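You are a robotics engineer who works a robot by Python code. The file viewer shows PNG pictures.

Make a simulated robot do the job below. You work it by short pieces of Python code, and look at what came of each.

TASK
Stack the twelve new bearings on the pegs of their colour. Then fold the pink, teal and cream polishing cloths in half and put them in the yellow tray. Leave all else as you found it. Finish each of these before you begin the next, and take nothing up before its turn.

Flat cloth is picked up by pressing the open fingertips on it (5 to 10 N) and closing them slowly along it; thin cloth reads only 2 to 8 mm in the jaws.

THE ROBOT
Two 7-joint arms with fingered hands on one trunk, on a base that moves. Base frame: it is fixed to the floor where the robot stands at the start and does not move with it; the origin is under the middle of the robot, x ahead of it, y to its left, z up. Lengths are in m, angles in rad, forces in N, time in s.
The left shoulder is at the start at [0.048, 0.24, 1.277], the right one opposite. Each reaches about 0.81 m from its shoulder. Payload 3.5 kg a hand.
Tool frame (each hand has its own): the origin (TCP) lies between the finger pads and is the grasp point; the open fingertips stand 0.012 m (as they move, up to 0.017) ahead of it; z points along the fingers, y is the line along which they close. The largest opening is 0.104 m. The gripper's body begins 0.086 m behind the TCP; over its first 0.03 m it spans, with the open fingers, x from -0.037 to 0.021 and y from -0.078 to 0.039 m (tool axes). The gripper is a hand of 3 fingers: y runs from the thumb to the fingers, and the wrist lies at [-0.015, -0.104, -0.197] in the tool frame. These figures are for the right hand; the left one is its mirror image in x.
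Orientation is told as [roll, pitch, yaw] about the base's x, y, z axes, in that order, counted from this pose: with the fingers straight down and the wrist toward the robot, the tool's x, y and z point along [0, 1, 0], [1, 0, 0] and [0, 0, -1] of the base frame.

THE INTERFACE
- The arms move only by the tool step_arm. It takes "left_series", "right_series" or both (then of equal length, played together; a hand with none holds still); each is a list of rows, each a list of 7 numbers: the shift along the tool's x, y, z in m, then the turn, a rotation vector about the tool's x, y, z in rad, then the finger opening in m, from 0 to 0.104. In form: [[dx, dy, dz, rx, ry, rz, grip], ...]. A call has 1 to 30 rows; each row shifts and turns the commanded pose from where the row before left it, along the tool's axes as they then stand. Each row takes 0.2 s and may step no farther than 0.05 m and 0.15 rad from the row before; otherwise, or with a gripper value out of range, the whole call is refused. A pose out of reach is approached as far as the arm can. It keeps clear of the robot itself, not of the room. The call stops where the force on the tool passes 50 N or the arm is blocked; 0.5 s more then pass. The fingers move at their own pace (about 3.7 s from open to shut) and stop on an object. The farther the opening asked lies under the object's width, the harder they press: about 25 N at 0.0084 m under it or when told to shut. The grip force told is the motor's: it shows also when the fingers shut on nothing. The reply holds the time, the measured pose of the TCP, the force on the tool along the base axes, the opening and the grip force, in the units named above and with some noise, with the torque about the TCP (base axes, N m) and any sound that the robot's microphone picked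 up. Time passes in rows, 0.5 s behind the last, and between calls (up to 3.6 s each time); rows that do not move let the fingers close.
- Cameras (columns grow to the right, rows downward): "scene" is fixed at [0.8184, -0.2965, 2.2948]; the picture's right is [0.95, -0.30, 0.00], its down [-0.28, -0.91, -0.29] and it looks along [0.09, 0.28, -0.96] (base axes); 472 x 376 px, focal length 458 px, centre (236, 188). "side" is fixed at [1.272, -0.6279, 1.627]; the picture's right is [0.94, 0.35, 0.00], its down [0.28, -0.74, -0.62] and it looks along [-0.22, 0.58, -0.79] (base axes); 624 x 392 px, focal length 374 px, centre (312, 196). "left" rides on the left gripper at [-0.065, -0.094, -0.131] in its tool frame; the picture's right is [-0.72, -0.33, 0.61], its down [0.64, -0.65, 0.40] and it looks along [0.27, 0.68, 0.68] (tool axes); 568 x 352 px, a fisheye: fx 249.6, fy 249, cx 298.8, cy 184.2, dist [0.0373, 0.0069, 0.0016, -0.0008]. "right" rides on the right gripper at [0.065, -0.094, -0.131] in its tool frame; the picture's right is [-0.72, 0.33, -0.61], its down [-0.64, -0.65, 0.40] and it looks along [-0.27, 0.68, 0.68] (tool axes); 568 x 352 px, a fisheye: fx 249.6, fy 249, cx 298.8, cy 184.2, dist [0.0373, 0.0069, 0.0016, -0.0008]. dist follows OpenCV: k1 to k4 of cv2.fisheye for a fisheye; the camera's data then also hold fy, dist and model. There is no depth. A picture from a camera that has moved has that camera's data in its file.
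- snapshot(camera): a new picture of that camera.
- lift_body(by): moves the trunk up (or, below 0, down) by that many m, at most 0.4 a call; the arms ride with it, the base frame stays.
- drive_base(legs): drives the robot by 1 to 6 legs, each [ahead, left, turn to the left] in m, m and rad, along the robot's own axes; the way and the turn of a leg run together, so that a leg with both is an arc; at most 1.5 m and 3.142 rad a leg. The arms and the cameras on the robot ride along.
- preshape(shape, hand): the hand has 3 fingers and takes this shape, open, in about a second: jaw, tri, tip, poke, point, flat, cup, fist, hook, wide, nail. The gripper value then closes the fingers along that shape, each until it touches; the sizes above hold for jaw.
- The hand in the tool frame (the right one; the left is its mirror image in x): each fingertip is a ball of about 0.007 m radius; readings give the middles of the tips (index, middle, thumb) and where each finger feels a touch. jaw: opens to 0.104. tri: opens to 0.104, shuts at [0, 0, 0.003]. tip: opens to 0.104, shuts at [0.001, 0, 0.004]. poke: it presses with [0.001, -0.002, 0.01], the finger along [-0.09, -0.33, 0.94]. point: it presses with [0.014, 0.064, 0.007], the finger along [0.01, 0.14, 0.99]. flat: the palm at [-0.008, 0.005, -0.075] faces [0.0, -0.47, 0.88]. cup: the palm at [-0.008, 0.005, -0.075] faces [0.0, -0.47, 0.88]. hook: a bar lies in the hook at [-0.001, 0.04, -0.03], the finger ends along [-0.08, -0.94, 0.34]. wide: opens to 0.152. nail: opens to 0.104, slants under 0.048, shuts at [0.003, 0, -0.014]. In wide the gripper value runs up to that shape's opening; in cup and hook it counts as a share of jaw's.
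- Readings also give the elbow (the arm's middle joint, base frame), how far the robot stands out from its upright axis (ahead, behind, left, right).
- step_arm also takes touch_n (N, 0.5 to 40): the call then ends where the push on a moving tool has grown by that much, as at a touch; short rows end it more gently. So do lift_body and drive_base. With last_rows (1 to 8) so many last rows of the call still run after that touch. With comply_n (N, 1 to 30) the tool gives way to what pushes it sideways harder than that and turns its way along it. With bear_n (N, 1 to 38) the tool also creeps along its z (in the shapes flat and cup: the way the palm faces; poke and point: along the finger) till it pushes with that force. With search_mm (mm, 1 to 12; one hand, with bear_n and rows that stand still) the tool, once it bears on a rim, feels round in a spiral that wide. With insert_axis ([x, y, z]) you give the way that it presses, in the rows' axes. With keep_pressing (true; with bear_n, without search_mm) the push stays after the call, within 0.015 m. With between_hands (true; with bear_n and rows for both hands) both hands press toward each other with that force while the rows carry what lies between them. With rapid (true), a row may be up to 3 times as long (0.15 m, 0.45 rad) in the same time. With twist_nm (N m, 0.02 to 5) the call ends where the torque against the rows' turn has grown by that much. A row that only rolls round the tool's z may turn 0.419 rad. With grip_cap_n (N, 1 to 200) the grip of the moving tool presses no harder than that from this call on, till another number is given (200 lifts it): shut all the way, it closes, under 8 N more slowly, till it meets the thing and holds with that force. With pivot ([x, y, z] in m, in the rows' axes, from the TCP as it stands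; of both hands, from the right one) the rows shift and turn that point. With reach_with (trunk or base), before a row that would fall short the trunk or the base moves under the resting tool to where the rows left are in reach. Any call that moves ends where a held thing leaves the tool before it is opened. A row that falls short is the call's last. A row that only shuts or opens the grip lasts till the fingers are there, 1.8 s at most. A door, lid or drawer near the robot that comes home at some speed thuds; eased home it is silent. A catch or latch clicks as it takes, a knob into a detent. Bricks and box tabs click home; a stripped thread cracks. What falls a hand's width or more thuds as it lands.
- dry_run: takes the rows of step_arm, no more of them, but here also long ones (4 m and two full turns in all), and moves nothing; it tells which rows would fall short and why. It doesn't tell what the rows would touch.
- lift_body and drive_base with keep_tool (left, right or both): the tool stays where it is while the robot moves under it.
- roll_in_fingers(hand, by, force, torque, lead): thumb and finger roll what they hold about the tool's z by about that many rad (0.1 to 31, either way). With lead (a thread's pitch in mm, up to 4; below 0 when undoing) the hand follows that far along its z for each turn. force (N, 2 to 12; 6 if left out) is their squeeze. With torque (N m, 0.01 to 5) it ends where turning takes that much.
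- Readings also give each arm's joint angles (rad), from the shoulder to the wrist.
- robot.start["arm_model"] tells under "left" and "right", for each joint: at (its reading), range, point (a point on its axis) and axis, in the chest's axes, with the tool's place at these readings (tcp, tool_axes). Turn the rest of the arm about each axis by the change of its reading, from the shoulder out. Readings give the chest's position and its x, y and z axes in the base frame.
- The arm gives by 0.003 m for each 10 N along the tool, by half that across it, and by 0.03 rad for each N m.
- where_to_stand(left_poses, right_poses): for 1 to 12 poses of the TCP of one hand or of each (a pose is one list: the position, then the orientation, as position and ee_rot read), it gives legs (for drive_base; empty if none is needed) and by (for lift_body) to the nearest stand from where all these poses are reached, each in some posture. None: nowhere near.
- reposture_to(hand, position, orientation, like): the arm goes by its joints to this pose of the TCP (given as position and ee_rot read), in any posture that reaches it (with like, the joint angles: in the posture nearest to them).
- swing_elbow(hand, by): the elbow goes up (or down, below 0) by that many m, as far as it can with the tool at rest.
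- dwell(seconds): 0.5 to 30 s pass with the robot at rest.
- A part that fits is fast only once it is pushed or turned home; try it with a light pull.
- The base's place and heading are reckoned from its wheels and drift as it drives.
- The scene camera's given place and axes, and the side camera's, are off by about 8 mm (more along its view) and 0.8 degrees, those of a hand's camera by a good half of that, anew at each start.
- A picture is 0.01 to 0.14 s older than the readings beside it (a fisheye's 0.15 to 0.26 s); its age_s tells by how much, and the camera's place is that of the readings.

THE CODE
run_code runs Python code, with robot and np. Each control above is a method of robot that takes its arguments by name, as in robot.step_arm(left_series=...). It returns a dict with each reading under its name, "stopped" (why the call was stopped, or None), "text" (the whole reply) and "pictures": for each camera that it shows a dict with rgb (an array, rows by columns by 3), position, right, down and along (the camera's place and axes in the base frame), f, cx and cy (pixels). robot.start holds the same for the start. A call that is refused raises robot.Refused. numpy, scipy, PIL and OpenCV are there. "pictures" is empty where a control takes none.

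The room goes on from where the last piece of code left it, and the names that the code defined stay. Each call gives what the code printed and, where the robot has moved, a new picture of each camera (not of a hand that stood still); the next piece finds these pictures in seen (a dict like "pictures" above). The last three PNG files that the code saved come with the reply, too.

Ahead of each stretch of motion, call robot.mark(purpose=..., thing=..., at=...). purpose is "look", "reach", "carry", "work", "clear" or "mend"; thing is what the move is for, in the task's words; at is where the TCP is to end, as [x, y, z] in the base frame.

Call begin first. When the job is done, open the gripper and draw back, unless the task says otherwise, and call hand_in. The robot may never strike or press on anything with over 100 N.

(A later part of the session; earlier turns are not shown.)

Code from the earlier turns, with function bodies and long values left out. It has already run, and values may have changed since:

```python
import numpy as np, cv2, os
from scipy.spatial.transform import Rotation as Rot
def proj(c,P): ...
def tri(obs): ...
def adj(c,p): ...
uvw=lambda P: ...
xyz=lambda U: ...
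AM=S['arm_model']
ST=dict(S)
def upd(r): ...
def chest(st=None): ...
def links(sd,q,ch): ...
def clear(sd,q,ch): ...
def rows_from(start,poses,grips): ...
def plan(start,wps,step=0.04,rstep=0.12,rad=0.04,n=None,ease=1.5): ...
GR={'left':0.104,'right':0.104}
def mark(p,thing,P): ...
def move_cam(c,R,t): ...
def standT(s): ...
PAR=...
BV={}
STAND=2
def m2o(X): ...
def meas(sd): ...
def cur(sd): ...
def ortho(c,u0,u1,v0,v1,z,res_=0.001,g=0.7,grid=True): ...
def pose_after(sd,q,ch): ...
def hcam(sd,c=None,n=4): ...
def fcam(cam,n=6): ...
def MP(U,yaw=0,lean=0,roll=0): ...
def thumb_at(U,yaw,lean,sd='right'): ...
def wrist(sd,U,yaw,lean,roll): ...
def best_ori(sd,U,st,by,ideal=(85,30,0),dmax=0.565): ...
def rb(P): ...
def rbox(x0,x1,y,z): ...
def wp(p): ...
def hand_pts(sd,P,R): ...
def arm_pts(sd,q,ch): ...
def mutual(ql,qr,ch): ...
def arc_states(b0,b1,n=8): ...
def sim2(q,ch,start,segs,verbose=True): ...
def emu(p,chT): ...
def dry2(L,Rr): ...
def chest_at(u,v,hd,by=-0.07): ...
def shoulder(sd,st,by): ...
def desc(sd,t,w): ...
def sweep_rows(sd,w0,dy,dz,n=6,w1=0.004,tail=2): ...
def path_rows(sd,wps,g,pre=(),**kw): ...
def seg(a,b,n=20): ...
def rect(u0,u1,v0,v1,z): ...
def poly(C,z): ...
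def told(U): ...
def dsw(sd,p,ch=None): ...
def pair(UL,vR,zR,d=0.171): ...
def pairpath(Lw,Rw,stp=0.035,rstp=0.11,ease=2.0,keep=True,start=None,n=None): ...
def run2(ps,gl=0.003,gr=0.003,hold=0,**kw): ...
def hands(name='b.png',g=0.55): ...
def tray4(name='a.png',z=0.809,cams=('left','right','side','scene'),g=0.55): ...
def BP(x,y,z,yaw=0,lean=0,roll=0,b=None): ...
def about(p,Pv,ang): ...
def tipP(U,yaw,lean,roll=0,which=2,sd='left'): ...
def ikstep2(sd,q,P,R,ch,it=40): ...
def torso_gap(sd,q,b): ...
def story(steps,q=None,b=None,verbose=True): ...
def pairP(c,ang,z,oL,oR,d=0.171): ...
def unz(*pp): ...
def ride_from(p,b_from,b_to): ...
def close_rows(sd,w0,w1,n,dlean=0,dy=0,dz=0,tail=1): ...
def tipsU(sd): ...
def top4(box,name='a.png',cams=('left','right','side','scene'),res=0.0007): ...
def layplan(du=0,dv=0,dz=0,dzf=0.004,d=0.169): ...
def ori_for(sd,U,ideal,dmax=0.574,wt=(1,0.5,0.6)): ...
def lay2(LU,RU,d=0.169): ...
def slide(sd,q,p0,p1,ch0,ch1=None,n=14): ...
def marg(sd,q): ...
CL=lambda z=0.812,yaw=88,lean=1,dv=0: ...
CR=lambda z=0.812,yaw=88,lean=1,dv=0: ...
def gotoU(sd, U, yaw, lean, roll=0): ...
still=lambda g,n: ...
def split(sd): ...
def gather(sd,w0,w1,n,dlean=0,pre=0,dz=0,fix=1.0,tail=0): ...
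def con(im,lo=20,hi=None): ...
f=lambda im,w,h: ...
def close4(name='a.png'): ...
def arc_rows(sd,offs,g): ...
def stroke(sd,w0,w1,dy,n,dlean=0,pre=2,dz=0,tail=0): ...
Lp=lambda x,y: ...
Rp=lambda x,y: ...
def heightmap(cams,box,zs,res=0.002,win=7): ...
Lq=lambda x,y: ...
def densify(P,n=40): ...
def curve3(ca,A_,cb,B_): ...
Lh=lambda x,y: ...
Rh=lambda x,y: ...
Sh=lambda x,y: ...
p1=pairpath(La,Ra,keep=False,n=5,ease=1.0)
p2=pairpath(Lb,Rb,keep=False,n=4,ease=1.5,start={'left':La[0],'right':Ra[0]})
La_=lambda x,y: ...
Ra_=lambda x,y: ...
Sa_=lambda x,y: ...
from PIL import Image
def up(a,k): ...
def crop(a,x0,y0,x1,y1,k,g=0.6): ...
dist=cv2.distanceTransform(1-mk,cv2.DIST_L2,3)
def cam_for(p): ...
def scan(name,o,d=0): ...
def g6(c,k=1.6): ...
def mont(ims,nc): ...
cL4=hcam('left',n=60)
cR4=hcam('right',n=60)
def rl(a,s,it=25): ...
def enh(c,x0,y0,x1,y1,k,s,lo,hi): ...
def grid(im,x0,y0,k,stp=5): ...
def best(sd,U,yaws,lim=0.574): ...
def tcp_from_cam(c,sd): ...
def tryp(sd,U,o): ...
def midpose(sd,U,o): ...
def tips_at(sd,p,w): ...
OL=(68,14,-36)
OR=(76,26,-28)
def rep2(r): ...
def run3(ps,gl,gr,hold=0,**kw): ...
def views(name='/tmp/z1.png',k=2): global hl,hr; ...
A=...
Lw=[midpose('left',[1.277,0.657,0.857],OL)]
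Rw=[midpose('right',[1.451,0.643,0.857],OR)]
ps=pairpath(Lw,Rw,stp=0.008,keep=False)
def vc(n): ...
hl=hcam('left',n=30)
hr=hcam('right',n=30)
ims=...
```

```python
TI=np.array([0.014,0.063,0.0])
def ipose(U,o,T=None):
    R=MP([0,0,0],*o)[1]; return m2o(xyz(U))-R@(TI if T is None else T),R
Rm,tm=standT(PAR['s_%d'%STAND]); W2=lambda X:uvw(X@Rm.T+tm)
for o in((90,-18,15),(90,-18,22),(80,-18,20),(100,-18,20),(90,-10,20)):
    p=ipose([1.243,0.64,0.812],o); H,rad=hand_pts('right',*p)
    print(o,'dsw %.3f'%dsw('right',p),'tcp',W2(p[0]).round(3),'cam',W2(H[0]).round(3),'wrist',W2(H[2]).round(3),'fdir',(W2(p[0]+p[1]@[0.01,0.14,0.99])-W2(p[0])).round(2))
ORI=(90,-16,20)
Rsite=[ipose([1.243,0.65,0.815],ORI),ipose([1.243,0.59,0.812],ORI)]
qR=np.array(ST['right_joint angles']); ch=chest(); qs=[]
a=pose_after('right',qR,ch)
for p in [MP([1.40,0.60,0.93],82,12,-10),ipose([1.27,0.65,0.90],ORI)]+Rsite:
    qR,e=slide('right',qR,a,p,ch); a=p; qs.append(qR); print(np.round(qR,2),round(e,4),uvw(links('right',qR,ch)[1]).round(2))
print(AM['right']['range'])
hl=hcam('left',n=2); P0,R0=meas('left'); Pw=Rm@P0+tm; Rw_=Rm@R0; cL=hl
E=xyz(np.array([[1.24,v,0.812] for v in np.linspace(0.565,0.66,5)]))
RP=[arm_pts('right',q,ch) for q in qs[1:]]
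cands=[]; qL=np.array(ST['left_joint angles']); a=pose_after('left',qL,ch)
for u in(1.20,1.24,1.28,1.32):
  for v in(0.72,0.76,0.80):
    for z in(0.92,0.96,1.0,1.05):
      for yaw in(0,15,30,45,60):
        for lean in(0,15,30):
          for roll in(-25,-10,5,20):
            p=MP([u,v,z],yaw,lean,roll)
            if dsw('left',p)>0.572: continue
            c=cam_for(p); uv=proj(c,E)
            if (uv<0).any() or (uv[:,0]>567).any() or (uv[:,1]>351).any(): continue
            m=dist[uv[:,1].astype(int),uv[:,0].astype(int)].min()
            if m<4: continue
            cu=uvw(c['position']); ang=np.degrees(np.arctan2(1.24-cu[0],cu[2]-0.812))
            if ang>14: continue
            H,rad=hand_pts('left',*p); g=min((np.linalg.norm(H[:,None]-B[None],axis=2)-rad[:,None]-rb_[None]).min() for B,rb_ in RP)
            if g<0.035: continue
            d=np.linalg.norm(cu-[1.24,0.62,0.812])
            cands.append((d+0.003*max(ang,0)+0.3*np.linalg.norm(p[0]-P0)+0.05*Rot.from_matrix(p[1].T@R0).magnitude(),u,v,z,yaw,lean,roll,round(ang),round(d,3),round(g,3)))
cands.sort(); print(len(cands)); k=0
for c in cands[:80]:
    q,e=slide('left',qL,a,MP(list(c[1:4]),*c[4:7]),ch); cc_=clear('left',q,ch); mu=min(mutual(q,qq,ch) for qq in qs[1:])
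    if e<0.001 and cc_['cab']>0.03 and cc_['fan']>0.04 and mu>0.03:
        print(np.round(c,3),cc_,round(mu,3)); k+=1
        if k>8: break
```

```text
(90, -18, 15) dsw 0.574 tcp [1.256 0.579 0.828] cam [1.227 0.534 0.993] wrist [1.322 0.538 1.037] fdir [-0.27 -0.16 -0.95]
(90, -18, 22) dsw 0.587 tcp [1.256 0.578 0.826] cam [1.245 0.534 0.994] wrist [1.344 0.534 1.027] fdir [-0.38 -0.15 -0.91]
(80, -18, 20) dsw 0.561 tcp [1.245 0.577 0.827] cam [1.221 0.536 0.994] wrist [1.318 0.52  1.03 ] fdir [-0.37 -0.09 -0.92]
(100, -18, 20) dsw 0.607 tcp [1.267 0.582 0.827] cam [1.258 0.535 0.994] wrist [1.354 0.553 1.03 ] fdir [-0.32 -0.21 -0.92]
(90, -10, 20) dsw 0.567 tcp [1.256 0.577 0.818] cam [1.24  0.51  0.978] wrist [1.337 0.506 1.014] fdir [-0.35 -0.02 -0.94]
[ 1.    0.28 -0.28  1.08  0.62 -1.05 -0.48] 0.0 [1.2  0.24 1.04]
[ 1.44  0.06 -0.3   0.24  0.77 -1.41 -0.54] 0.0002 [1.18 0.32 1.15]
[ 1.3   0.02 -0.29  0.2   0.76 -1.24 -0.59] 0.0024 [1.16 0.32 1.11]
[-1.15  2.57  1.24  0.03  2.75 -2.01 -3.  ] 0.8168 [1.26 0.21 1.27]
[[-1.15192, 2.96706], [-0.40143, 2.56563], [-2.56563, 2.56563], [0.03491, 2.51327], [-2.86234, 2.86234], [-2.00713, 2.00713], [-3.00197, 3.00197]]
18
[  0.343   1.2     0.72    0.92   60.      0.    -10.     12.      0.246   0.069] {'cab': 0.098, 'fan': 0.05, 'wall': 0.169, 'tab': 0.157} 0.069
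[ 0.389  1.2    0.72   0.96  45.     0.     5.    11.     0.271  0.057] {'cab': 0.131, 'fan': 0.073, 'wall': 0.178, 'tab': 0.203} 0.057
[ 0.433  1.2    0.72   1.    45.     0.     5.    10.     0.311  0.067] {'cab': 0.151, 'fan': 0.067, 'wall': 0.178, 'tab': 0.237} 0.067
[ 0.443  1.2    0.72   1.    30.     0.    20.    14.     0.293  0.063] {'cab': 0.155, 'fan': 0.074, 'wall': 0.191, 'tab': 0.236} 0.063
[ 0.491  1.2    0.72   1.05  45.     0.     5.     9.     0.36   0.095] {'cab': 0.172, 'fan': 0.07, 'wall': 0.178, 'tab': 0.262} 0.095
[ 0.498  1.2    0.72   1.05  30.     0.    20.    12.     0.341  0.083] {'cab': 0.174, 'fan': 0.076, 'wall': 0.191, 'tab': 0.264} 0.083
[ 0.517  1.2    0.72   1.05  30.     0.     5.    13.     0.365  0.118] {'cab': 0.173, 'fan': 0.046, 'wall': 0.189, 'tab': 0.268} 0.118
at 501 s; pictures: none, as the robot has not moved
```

```python
ORI=(78,-14,13)
for U in([1.243,0.665,0.815],[1.243,0.59,0.812]):
    p=ipose(U,ORI); H,rad=hand_pts('right',*p); print('dsw %.3f'%dsw('right',p),'tcp',W2(p[0]).round(3),'cam',W2(H[0]).round(3),'fdir',(W2(p[0]+p[1]@[0.01,0.14,0.99])-W2(p[0])).round(2))
Lw=[MP([1.245,0.675,0.905],66,9,-27),MP([1.205,0.72,0.925],60,2,-11)]
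Rw=[MP([1.41,0.62,0.90],77,17,-19),ipose([1.275,0.655,0.895],ORI)]
q_,w_=story([('go',(Lw,Rw))])
ps=pairpath(Lw,Rw,stp=0.028,rstp=0.1,keep=False); t=dry2(ps['left'],ps['right']); n=len(ps['left']); print(n,t)
if t[0]=='every row is in reach' and w_>0.04:
    mark('mend','cream polishing cloth',Rw[-1][0])
    r=run3(ps,[0.004,0.004]+list(np.linspace(0.004,0.07,n-1)[1:]),0.004)
    r=upd(robot.preshape(shape='point',hand='right')); GR['right']=r['right_grip_width']; print(r['right_grip_width'],r['right_fingertips']); rep2(r)
    views()
```

```text
dsw 0.556 tcp [1.243 0.602 0.827] cam [1.198 0.553 0.988] fdir [-0.25 -0.05 -0.97]
dsw 0.499 tcp [1.243 0.527 0.824] cam [1.198 0.478 0.985] fdir [-0.25 -0.05 -0.97]
go cab/fan/wall/mutual/torso [0.028 0.046 0.096 0.039 0.086] err 0.0002 
   L [1.2  0.72 0.93] elb [0.82 0.6  1.14] [ 1.47 -0.05 -1.47  0.76  0.81 -0.98  1.2 ] 
   R [1.27 0.59 0.91] elb [1.17 0.29 1.06] [ 1.1   0.08 -0.21  0.91  0.53 -1.53 -0.19]
13 ['every row is in reach']
t 504.8 None
  left [1.1953 0.7199 0.925 ] F [0.4, -0.2, -0.1] w 0.0669 gf 0.0 elb [0.82 0.6  1.14] tips [[1.231, 0.753, 0.923], [1.218, 0.761, 0.92], [1.184, 0.682, 0.921]]
  right [1.2665 0.5914 0.9078] F [0.5, 0.6, 0.3] w 0.0042 gf 0.0 elb [1.17 0.29 1.07] tips [[1.271, 0.6, 0.903], [1.287, 0.596, 0.899], [1.273, 0.581, 0.907]]
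   {'cab': 0.093, 'fan': 0.048, 'wall': 0.169, 'tab': 0.157} []
0.0 [[0.0138, 0.0637, -0.0013], [-0.0091, -0.0076, -0.0519], [0.0188, 0.0335, -0.0272]]
t 506.4 None
  left [1.1952 0.7198 0.925 ] F [0.4, -0.3, 0.4] w 0.0669 gf 0.0 elb [0.82 0.6  1.14] tips [[1.231, 0.753, 0.923], [1.218, 0.761, 0.92], [1.184, 0.682, 0.921]]
  right [1.2665 0.5914 0.9079] F [0.5, 0.8, -0.1] w 0.0 gf 0.1 elb [1.17 0.29 1.07] tips [[1.276, 0.655, 0.896], [1.297, 0.592, 0.957], [1.272, 0.633, 0.929]]
   {'cab': 0.093, 'fan': 0.048, 'wall': 0.169, 'tab': 0.157} []
at 506 s; pictures: scene, right, left, side, z1.png
```

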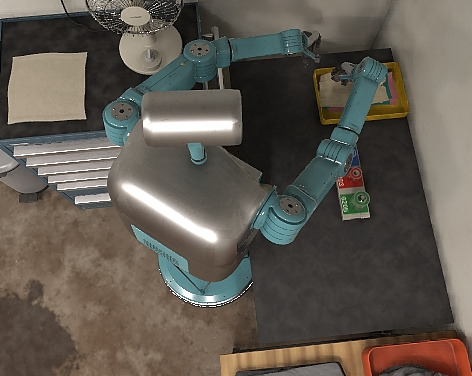

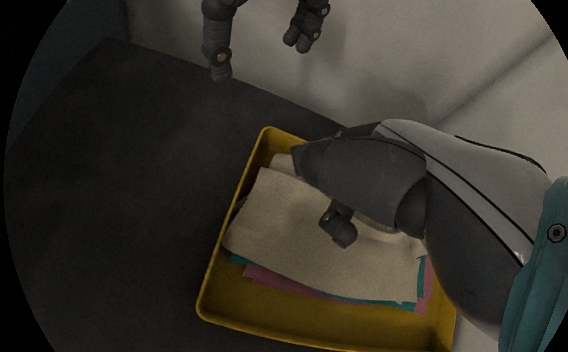

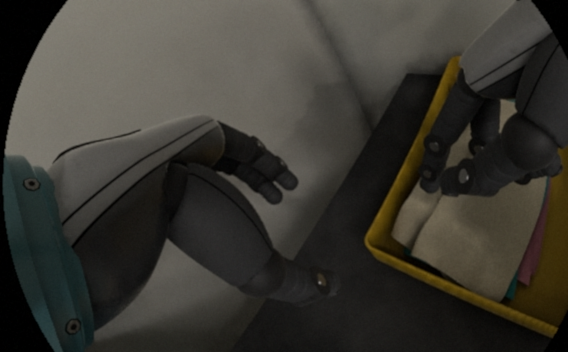

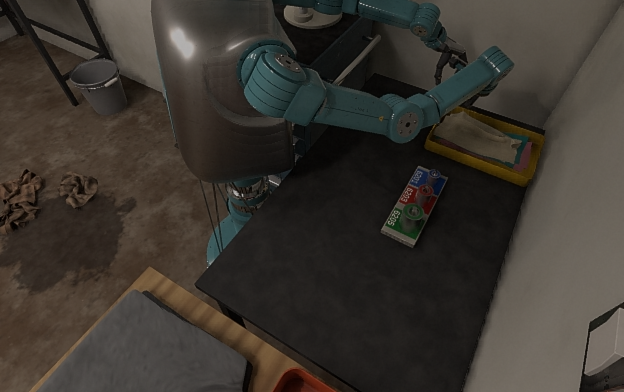

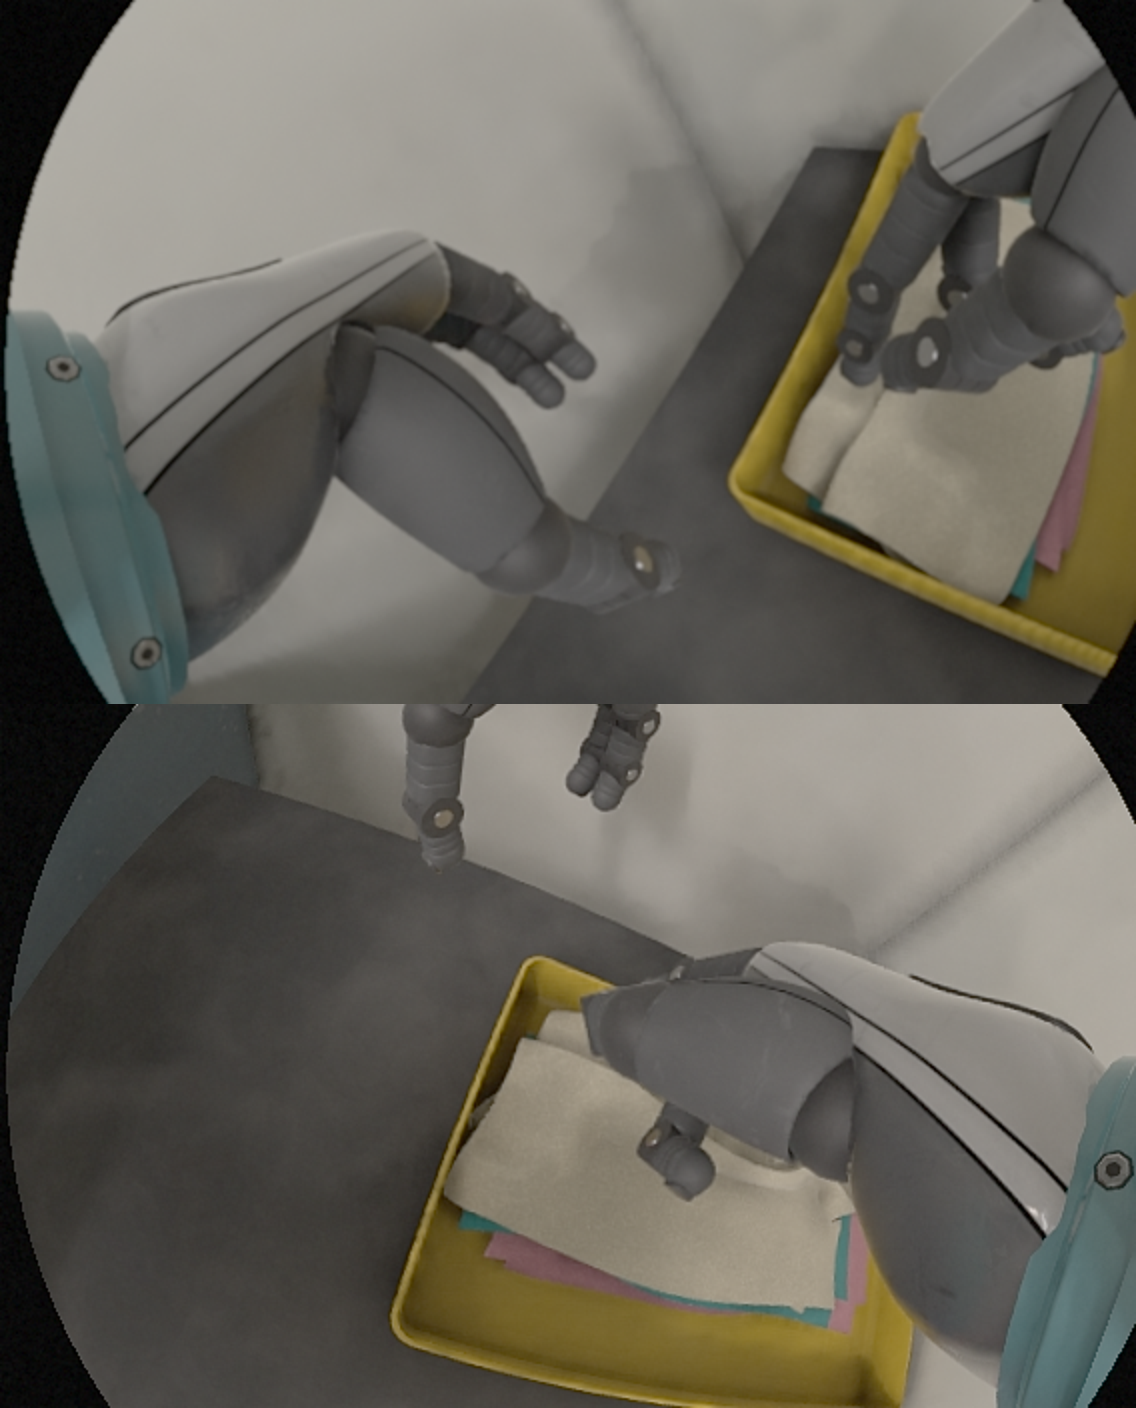

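```python
hl=hcam('left',n=40); hr=hcam('right',n=40); print(uvw(hl['position']).round(3),uvw(hr['position']).round(3))
A=[grid(enh(hl,360,200,540,325,8,1.0,5,130),360,200,8,10),grid(enh(hr,190,120,310,290,7,0.6,5,130),190,120,7,10)]
A[0].save('/tmp/z1.png'); A[1].save('/tmp/z2.png')
ims=[Image.fromarray(ortho(c_,1.21,1.31,0.53,0.73,z_,res_=0.00025,g=0.55)) for z_ in(0.808,0.825) for c_ in(hl,hr)]
mont(ims,2).save('/tmp/z3.png')
```

```text
[1.189 0.617 1.055] [1.233 0.545 1.064]
at 506 s; pictures: z1.png, z2.png, z3.png
```

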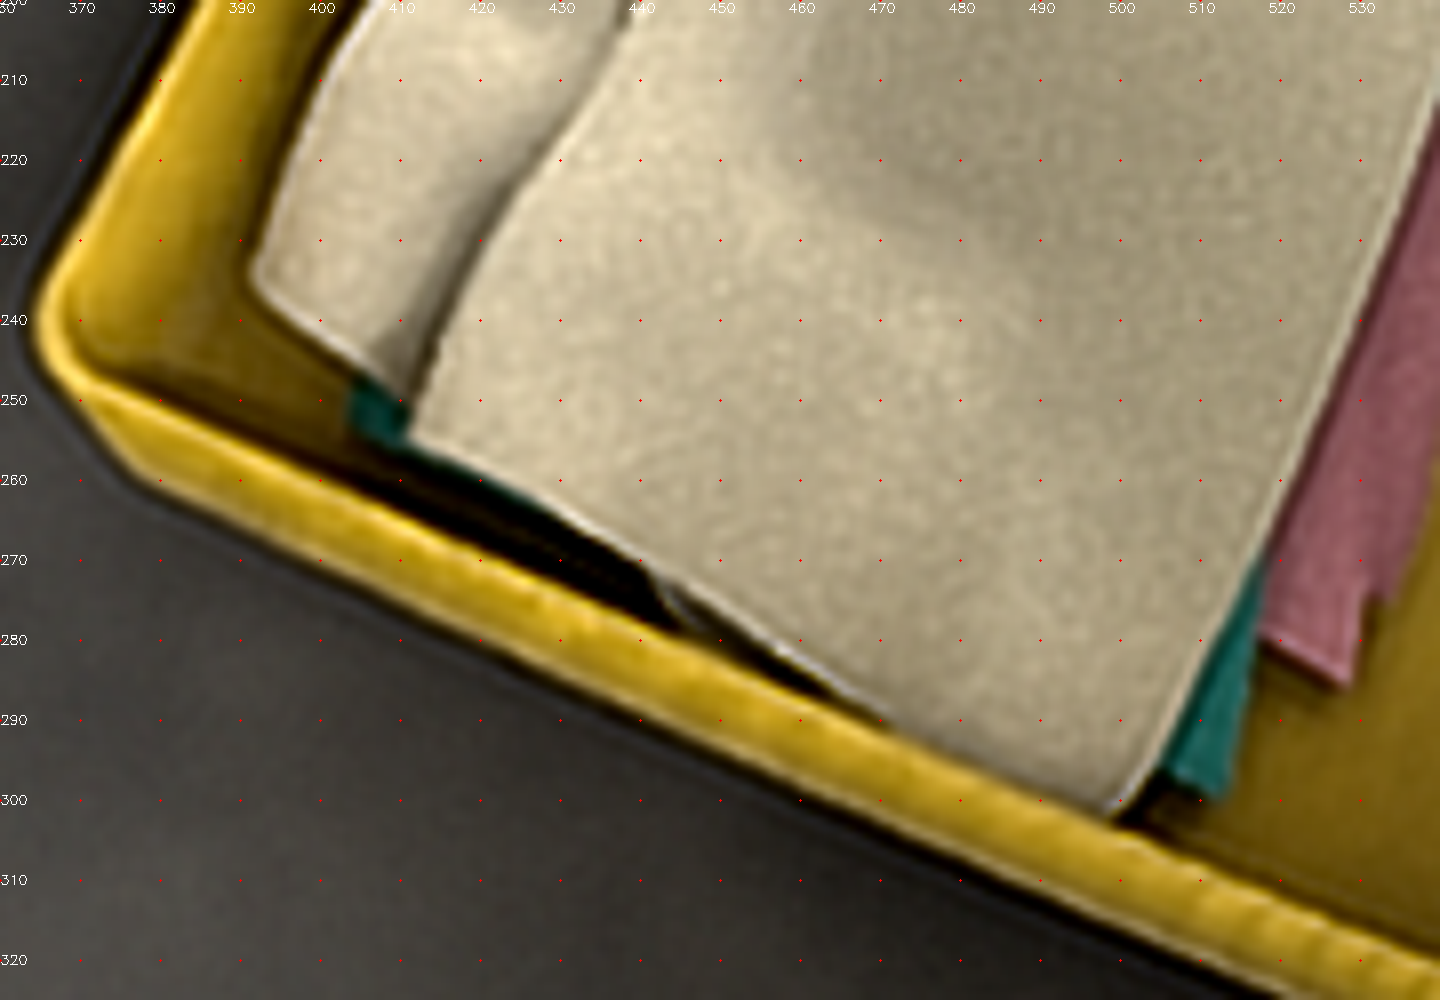

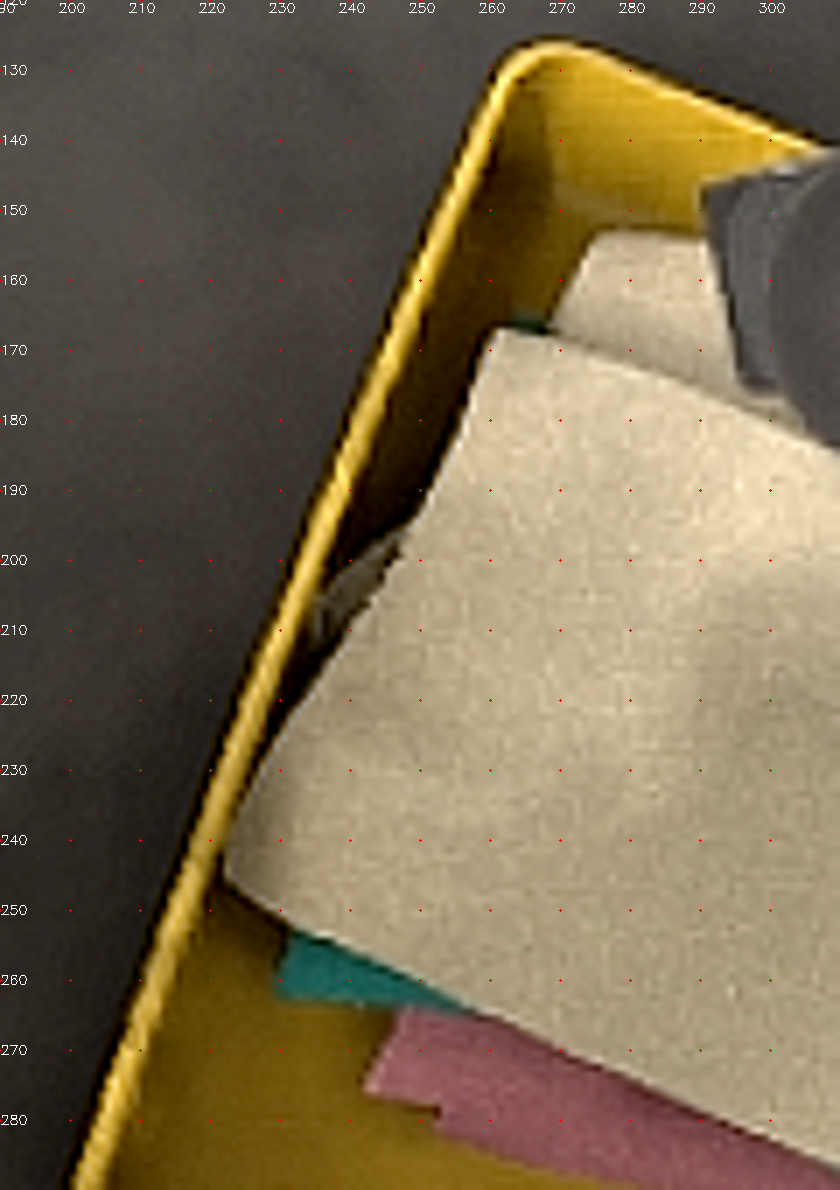

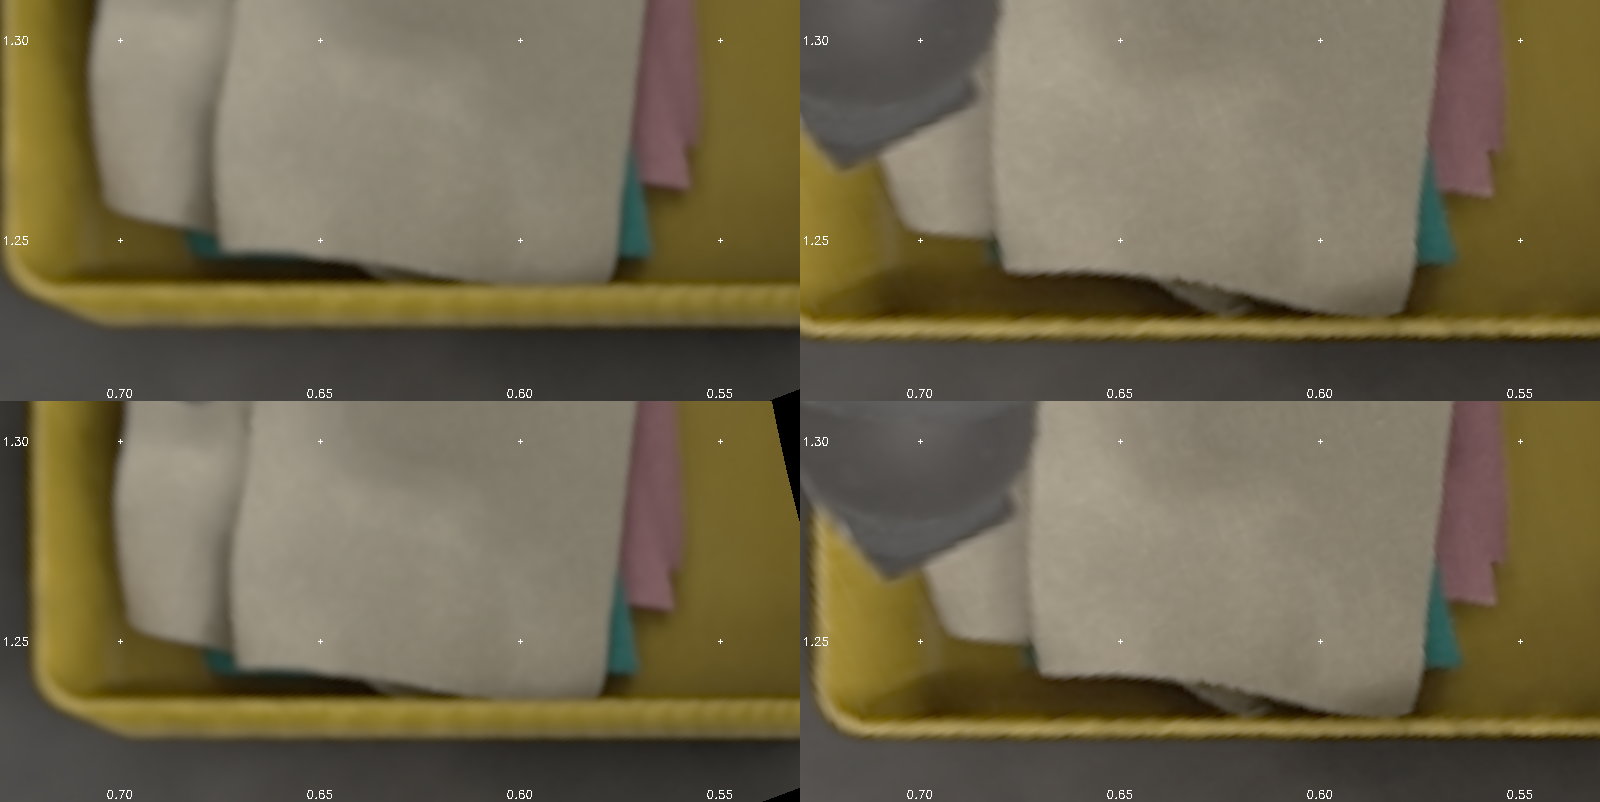

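```python
for k,a_,b_ in(('R end',(411.5,255),(261,167)),('F end',(392,236),(275,153)),('top corner',(498,302),(222,245.5)),('teal c',(513,300),(229.5,262.5)),('cross',(441,271),(248,196))):
    P,e=tri([(hl,np.array(a_,float)),(hr,np.array(b_,float))]); print(k,uvw(P).round(4),np.round(e,4))
TI=np.array([0.0138,0.0637,-0.0013]); TT=np.array([0.0188,0.0335,-0.0272])
res_=[]
for yaw in(70,75,80,85,90,95):
    for lean in(-25,-20,-15,-10,-5):
        for roll in(10,15,20,25,30):
            o=(yaw,lean,roll); p=ipose([1.2415,0.63,0.811],o); d=dsw('right',ipose([1.241,0.655,0.83],o))
            th=W2(p[0]+p[1]@TT); g=np.hypot(max(th[0]-1.230,0),max(th[2]-0.838,0)); fd=W2(p[0]+p[1]@[0.01,0.14,0.99])-W2(p[0])
            if d<0.572 and g>0.016: res_.append((round(np.degrees(np.arccos(-fd[2])),1),o,round(d,3),round(g,4),th.round(3).tolist(),fd.round(2).tolist()))
res_.sort()
for x in res_[:8]: print(x)
```

```text
R end [1.2424 0.6687 0.8281] [0.0008 0.0008]
F end [1.2524 0.6955 0.8231] [0.0018 0.0018]
top corner [1.2347 0.5797 0.8198] [0.0028 0.0028]
teal c [1.2459 0.5665 0.8062] [0.0008 0.0008]
cross [1.2417 0.6385 0.8149] [0.002 0.002]
(np.float64(20.4), (90, -10, 20), np.float64(0.57), np.float64(0.0161), [1.246, 0.605, 0.842], [-0.35, -0.02, -0.94])
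(np.float64(25.3), (85, -10, 25), np.float64(0.567), np.float64(0.016), [1.246, 0.604, 0.841], [-0.43, 0.02, -0.9])
(np.float64(30.5), (85, -5, 30), np.float64(0.569), np.float64(0.0176), [1.248, 0.601, 0.838], [-0.5, 0.11, -0.86])
(np.float64(30.7), (80, -15, 30), np.float64(0.571), np.float64(0.0167), [1.246, 0.606, 0.843], [-0.51, 0.0, -0.86])
(np.float64(31.9), (75, -20, 30), np.float64(0.57), np.float64(0.0161), [1.245, 0.609, 0.845], [-0.53, -0.02, -0.85])
(np.float64(33.7), (70, -25, 30), np.float64(0.571), np.float64(0.0161), [1.244, 0.611, 0.846], [-0.55, -0.05, -0.83])
at 506 s; pictures: none, as the robot has not moved
```

```python
res_=[]
for yaw in range(90,131,5):
    for lean in(-10,-6,-3,0,3,6):
        for roll in(0,4,8,12,16):
            o=(yaw,lean,roll); p=ipose([1.2415,0.63,0.811],o); d=dsw('right',ipose([1.241,0.65,0.83],o))
            th=W2(p[0]+p[1]@TT); g=np.hypot(max(th[0]-1.230,0),max(th[2]-0.838,0)); fd=W2(p[0]+p[1]@[0.01,0.14,0.99])-W2(p[0])
            if d<0.574 and g>0.0155 and th[2]>0.834: res_.append((round(float(-fd[0]),3),o,round(float(d),3),round(float(g),4),th.round(3).tolist(),fd.round(2).tolist()))
res_.sort()
for x in res_[:10]: print(x)
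```

```text
(-0.002, (110, -10, 0), 0.564, 0.0158, [1.245, 0.605, 0.842], [0.0, -0.04, -1.0])
(0.022, (110, -6, 0), 0.559, 0.0162, [1.246, 0.603, 0.84], [-0.02, 0.03, -1.0])
(0.024, (115, -6, 0), 0.571, 0.0186, [1.248, 0.603, 0.84], [-0.02, 0.03, -1.0])
(0.039, (110, -3, 0), 0.556, 0.0166, [1.247, 0.601, 0.838], [-0.04, 0.08, -1.0])
(0.046, (115, -3, 0), 0.568, 0.0191, [1.249, 0.602, 0.838], [-0.05, 0.08, -1.0])
(0.057, (110, 0, 0), 0.553, 0.0171, [1.247, 0.6, 0.837], [-0.06, 0.13, -0.99])
(0.068, (115, 0, 0), 0.566, 0.0197, [1.25, 0.601, 0.837], [-0.07, 0.12, -0.99])
(0.075, (110, 3, 0), 0.551, 0.0175, [1.248, 0.599, 0.835], [-0.07, 0.18, -0.98])
(0.086, (105, -6, 4), 0.558, 0.0156, [1.245, 0.603, 0.84], [-0.09, 0.01, -1.0])
(0.087, (110, -6, 4), 0.57, 0.0179, [1.248, 0.603, 0.84], [-0.09, 0.01, -1.0])
at 506 s; pictures: none, as the robot has not moved
```

```python
ORI=(111,-10,2)
Rw=[ipose([1.243,0.652,0.862],ORI),ipose([1.239,0.650,0.840],ORI),ipose([1.2392,0.649,0.830],ORI),ipose([1.2405,0.646,0.819],ORI)]
q_,w_=story([('go',([cur('left')],Rw)),('go',([cur('left')],[ipose([1.2415,0.59,0.811],ORI)]))])
p1=plan(cur('right'),Rw[:1],0.02,0.1,0.01,None,1.5); p2=[Rw[0]]+[ipose([1.2405,0.651,0.85],ORI)]+[Rw[1],Rw[2],ipose([1.2398,0.648,0.824],ORI),Rw[3]]
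ps={'right':p1[:-1]+p2}
t=robot.dry_run(right_series=rows_from(cur('right'),ps['right'],[0.0]*len(ps['right'])))['text']; print(len(ps['right']),t.split('\n')[0])
if t.startswith('every row') and w_>0.04:
    mark('mend','cream polishing cloth',Rw[-1][0])
    r=run3(ps,0,0.0)
    hl=hcam('left',n=30); hr=hcam('right',n=30)
    mont([enh(hl,360,180,540,325,6,1.0,5,130),enh(hr,170,110,350,255,6,0.6,5,130)],2).save('/tmp/z1.png')
```

```text
Traceback (most recent call last):
  File "code259", line 4, in <module>
    q_,w_=story([('go',([cur('left')],Rw)),('go',([cur('left')],[ipose([1.2415,0.59,0.811],ORI)]))])
          ~~~~~^^^^^^^^^^^^^^^^^^^^^^^^^^^^^^^^^^^^^^^^^^^^^^^^^^^^^^^^^^^^^^^^^^^^^^^^^^^^^^^^^^^^^
  File "code144", line 21, in story
    ps=pairpath(arg[0],arg[1],keep=False,start=a)
  File "code112", line 7, in pairpath
    d=np.max([np.linalg.norm(np.diff(P[sd],axis=0),axis=1)/stp for sd in K]+[(Rr[sd][:-1].inv()*Rr[sd][1:]).magnitude()/rstp for sd in K],0)
ValueError: setting an array element with a sequence. The requested array has an inhomogeneous shape after 1 dimensions. The detected shape was (4,) + inhomogeneous part.
at 506 s; pictures: none, as the robot has not moved
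```

```python
q_,w_=story([('go',([cur('left')]*4,Rw)),('go',([cur('left')],[ipose([1.2415,0.59,0.811],ORI)]))])
p1=plan(cur('right'),Rw[:1],0.02,0.1,0.01,None,1.5); p2=[Rw[0]]+[ipose([1.2405,0.651,0.85],ORI)]+[Rw[1],Rw[2],ipose([1.2398,0.648,0.824],ORI),Rw[3]]
ps={'right':p1[:-1]+p2}
t=robot.dry_run(right_series=rows_from(cur('right'),ps['right'],[0.0]*len(ps['right'])))['text']; print(len(ps['right']),t.split('\n')[0])
def two():
    global hl,hr
    hl=hcam('left',n=30); hr=hcam('right',n=30)
    mont([enh(hl,360,180,540,325,5,1.0,5,130),enh(hr,190,110,370,255,5,0.6,5,130)],2).save('/tmp/z1.png')
    mont([Image.fromarray(ortho(c_,1.21,1.33,0.53,0.73,0.815,res_=0.00025,g=0.55)) for c_ in(hl,hr)],2).save('/tmp/z2.png')
if t.startswith('every row') and w_>0.04:
    mark('mend','cream polishing cloth',Rw[-1][0])
    r=run3(ps,0,0.0); two()
```

```text
go cab/fan/wall/mutual/torso [0.094 0.045 0.166 0.042 0.125] err 0.0002 
   L [1.2  0.72 0.93] elb [0.82 0.59 1.14] [ 1.46 -0.05 -1.44  0.77  0.78 -1.    1.18] 
   R [1.27 0.59 0.83] elb [1.16 0.3  1.07] [ 1.14  0.09 -0.39  0.6   0.77 -1.3  -0.92]
go cab/fan/wall/mutual/torso [0.094 0.048 0.169 0.082 0.125] err 0.0001 
   L [1.2  0.72 0.93] elb [0.82 0.59 1.14] [ 1.46 -0.05 -1.44  0.77  0.78 -1.    1.18] 
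   R [1.27 0.54 0.82] elb [1.17 0.24 1.01] [ 0.9   0.23 -0.36  1.04  0.79 -1.44 -0.83]
13 every row is in reach
t 509.5 None
  left [1.1952 0.7199 0.925 ] F [0.4, 0.1, 0.2] w 0.0669 gf 0.1 elb [0.82 0.6  1.14] tips [[1.231, 0.753, 0.923], [1.218, 0.761, 0.92], [1.184, 0.682, 0.921]]
  right [1.2661 0.5925 0.8281] F [0.1, 0.7, 1.1] w 0.0 gf 0.1 elb [1.17 0.3  1.07] tips [[1.24, 0.646, 0.818], [1.286, 0.599, 0.885], [1.248, 0.62, 0.85]]
   {'cab': 0.093, 'fan': 0.048, 'wall': 0.169, 'tab': 0.157} []
at 510 s; pictures: scene, right, side, z1.png, z2.png
```

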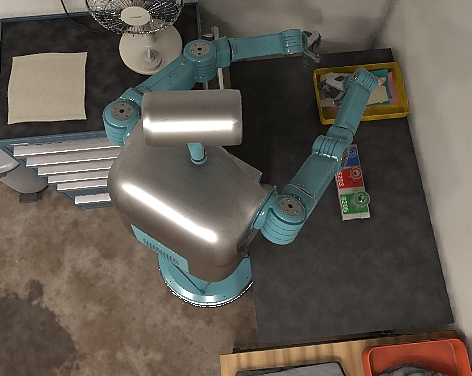

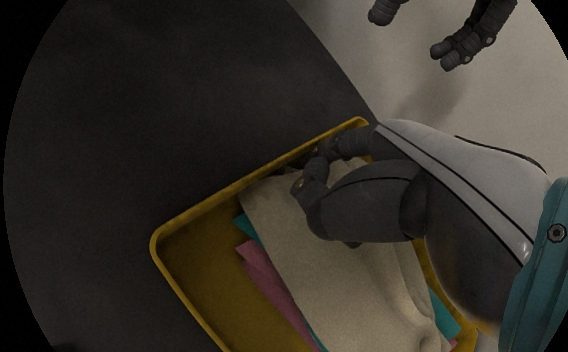

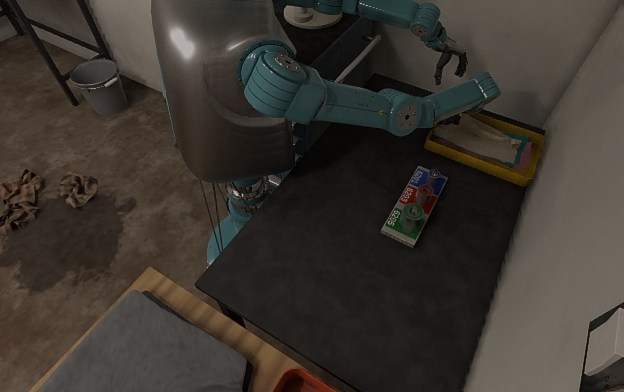

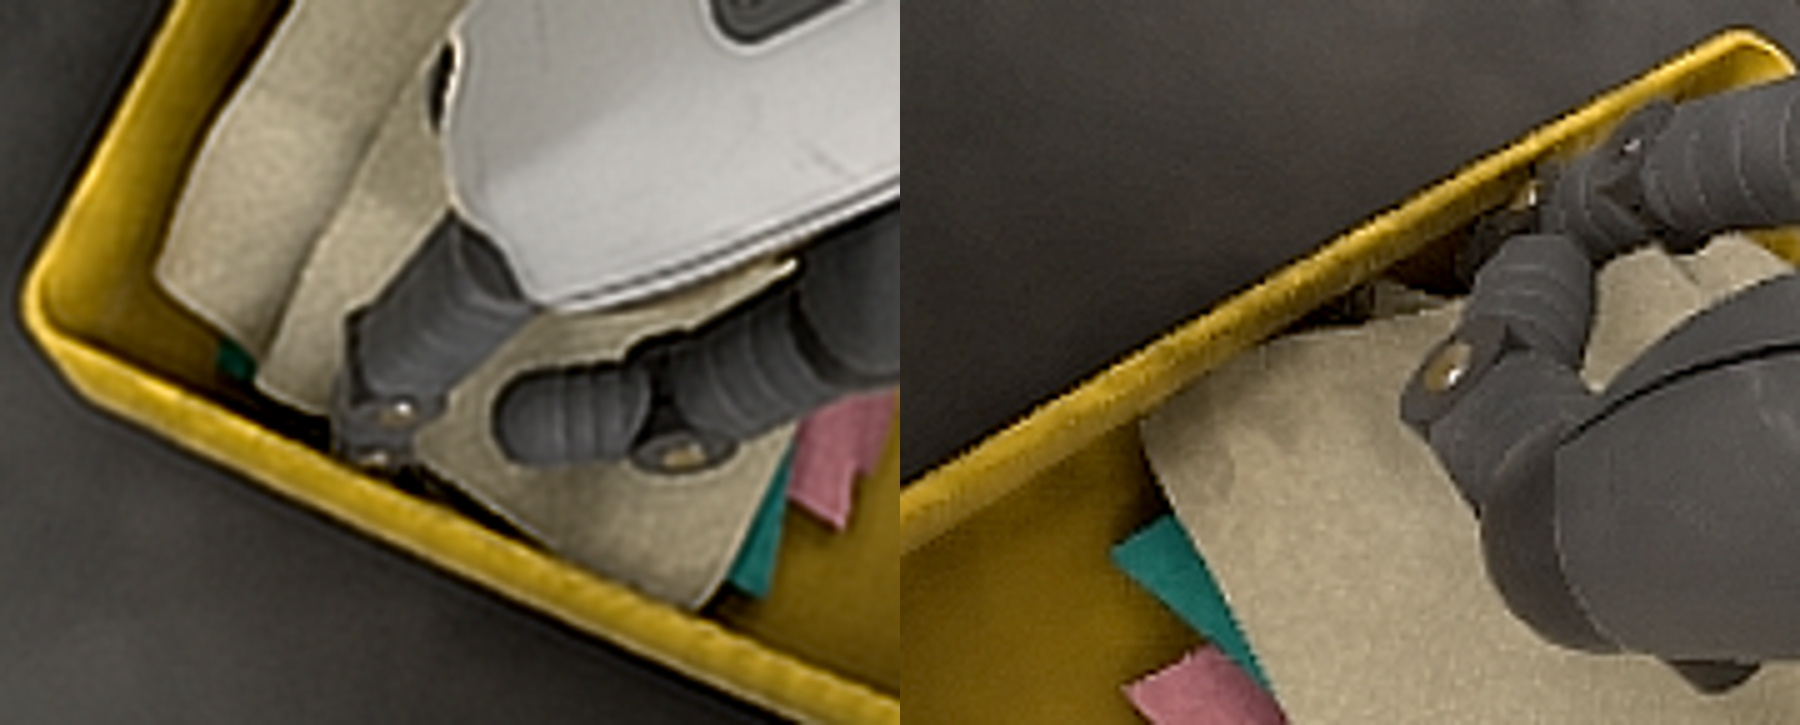

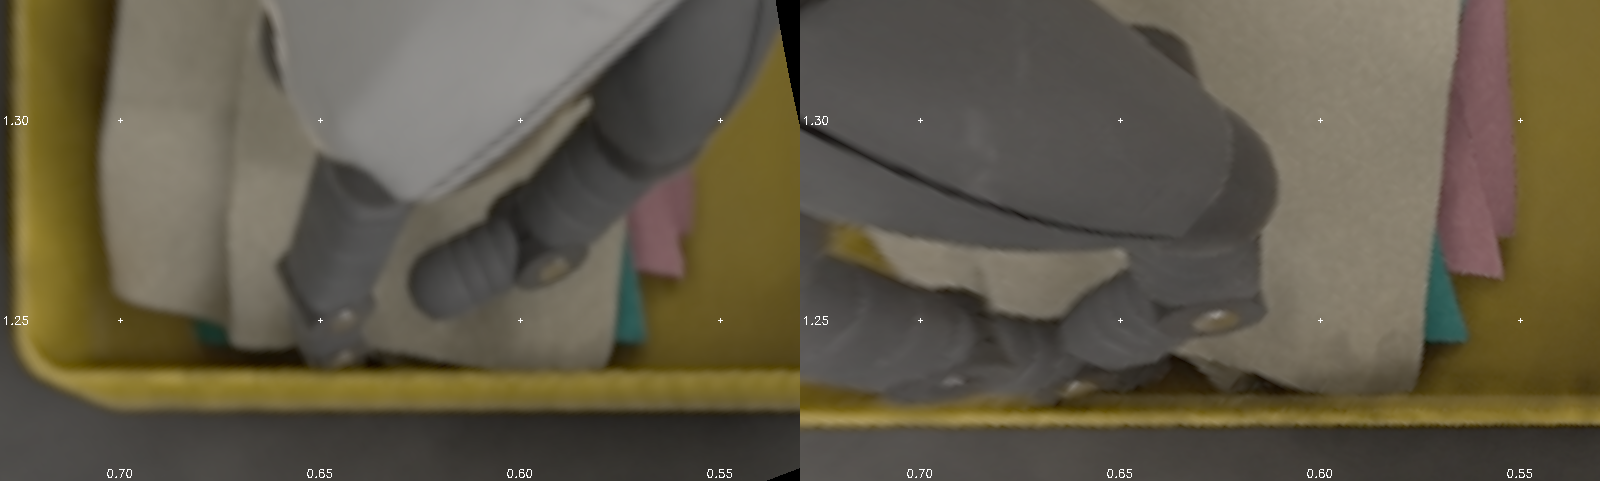

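```python
ps={'right':[ipose(U,ORI) for U in([1.2402,0.643,0.8165],[1.2402,0.638,0.816],[1.2402,0.632,0.816],[1.2402,0.627,0.8155])]}
mark('mend','cream polishing cloth',ps['right'][-1][0])
r=run3(ps,0,0.0)
def two():
    global hl,hr
    hl=hcam('left',n=30); hr=hcam('right',n=30)
    mont([enh(hl,390,215,540,325,6,1.0,5,130),enh(hr,220,120,370,230,6,0.6,3,100)],2).save('/tmp/z1.png')
    mont([Image.fromarray(ortho(c_,1.21,1.33,0.53,0.73,0.815,res_=0.00025,g=0.55)) for c_ in(hl,hr)],2).save('/tmp/z2.png')
two()
```

```text
t 510.6 None
  left [1.1952 0.7198 0.925 ] F [0.2, -0.1, 0.2] w 0.0669 gf 0.0 elb [0.82 0.6  1.14] tips [[1.231, 0.753, 0.923], [1.218, 0.761, 0.92], [1.184, 0.682, 0.921]]
  right [1.2665 0.5733 0.8253] F [0.4, 0.7, 1.2] w 0.0 gf 0.0 elb [1.17 0.28 1.04] tips [[1.24, 0.627, 0.815], [1.286, 0.58, 0.882], [1.248, 0.6, 0.847]]
   {'cab': 0.093, 'fan': 0.048, 'wall': 0.169, 'tab': 0.157} []
at 511 s; pictures: scene, right, side, z1.png, z2.png
```

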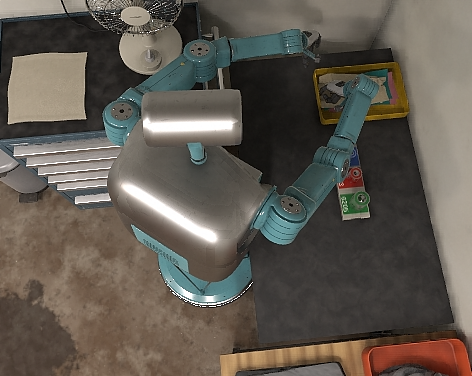

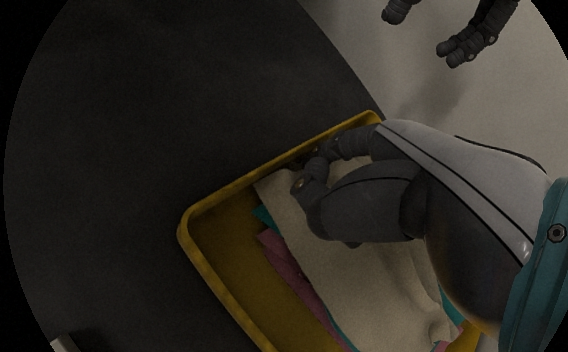

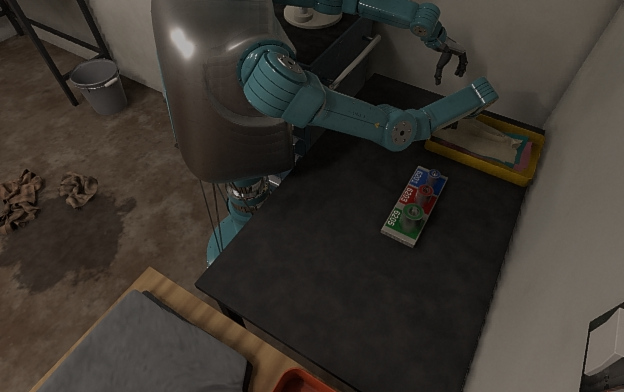

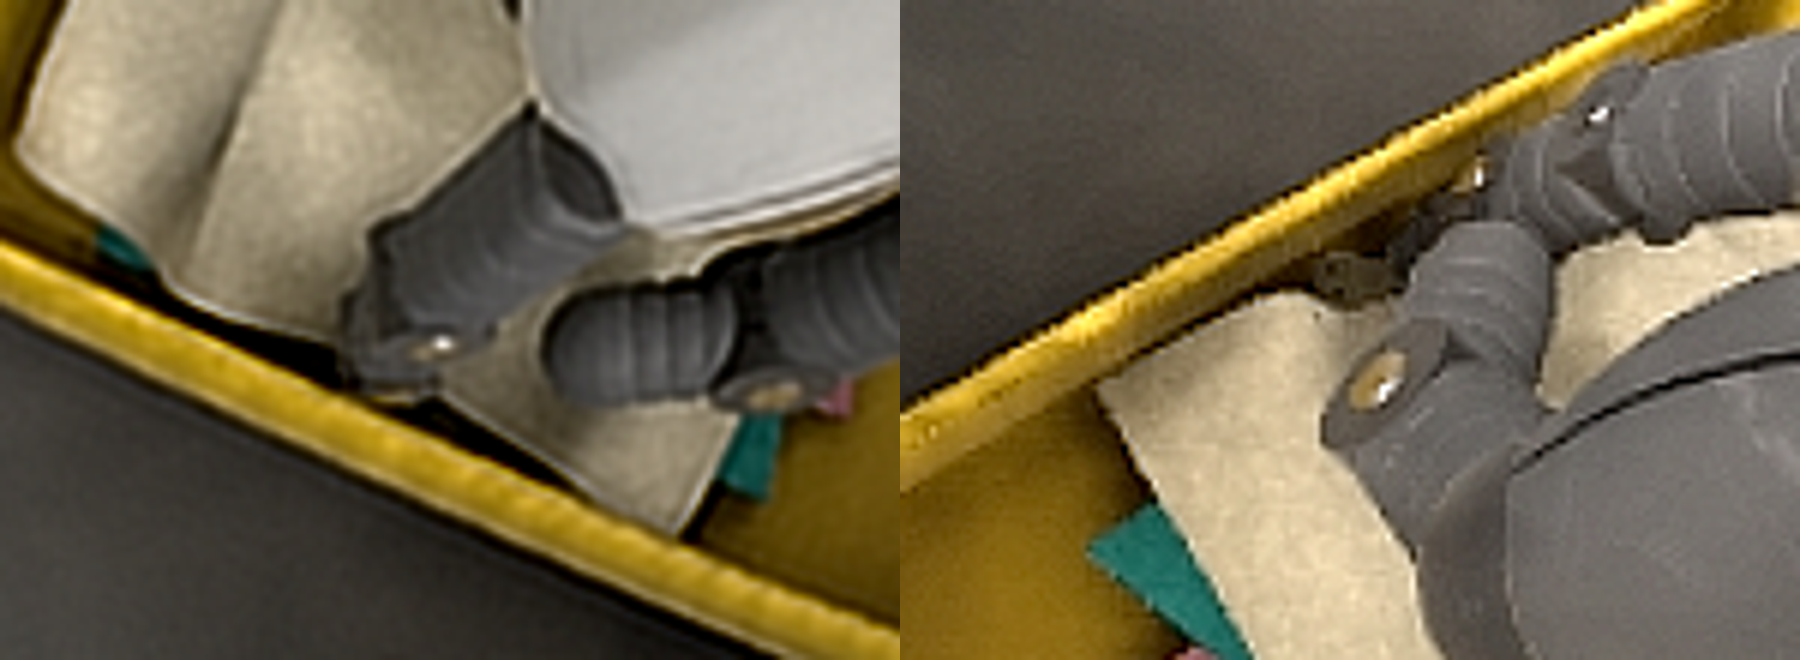

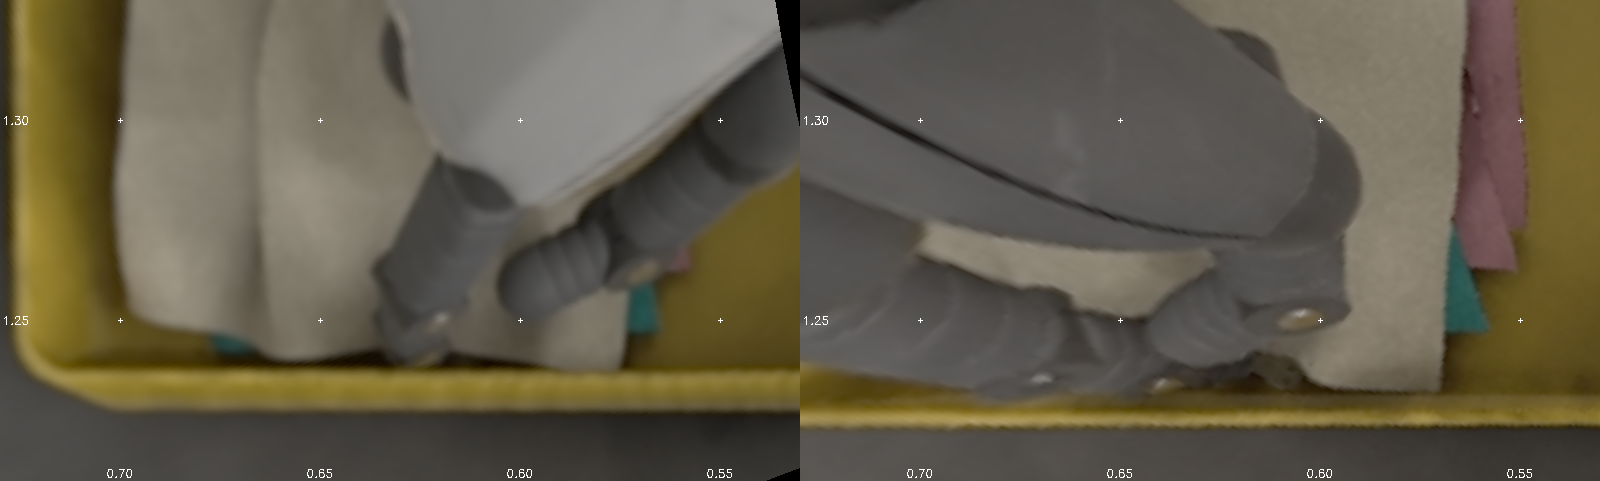

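```python
hr=hcam('right',n=80); hl=hcam('left',n=60)
mont([enh(hr,262,135,332,195,14,0.6,2,60),enh(hl,425,250,495,310,14,1.0,2,70)],2).save('/tmp/z1.png')
X=xyz(np.array([[1.2402,0.627,0.8155],[1.24,0.61,0.81],[1.24,0.61,0.82],[1.234,0.61,0.805]])); print(((proj(hr,X)-[262,135])*14).round(0),((proj(hl,X)-[425,250])*14+[980,0]).round(0))
```

```text
[[687. 364.]
 [443. 515.]
 [534. 452.]
 [344. 459.]] [[1359.  413.]
 [1587.  534.]
 [1605.  505.]
 [1541.  631.]]
at 511 s; pictures: z1.png
```

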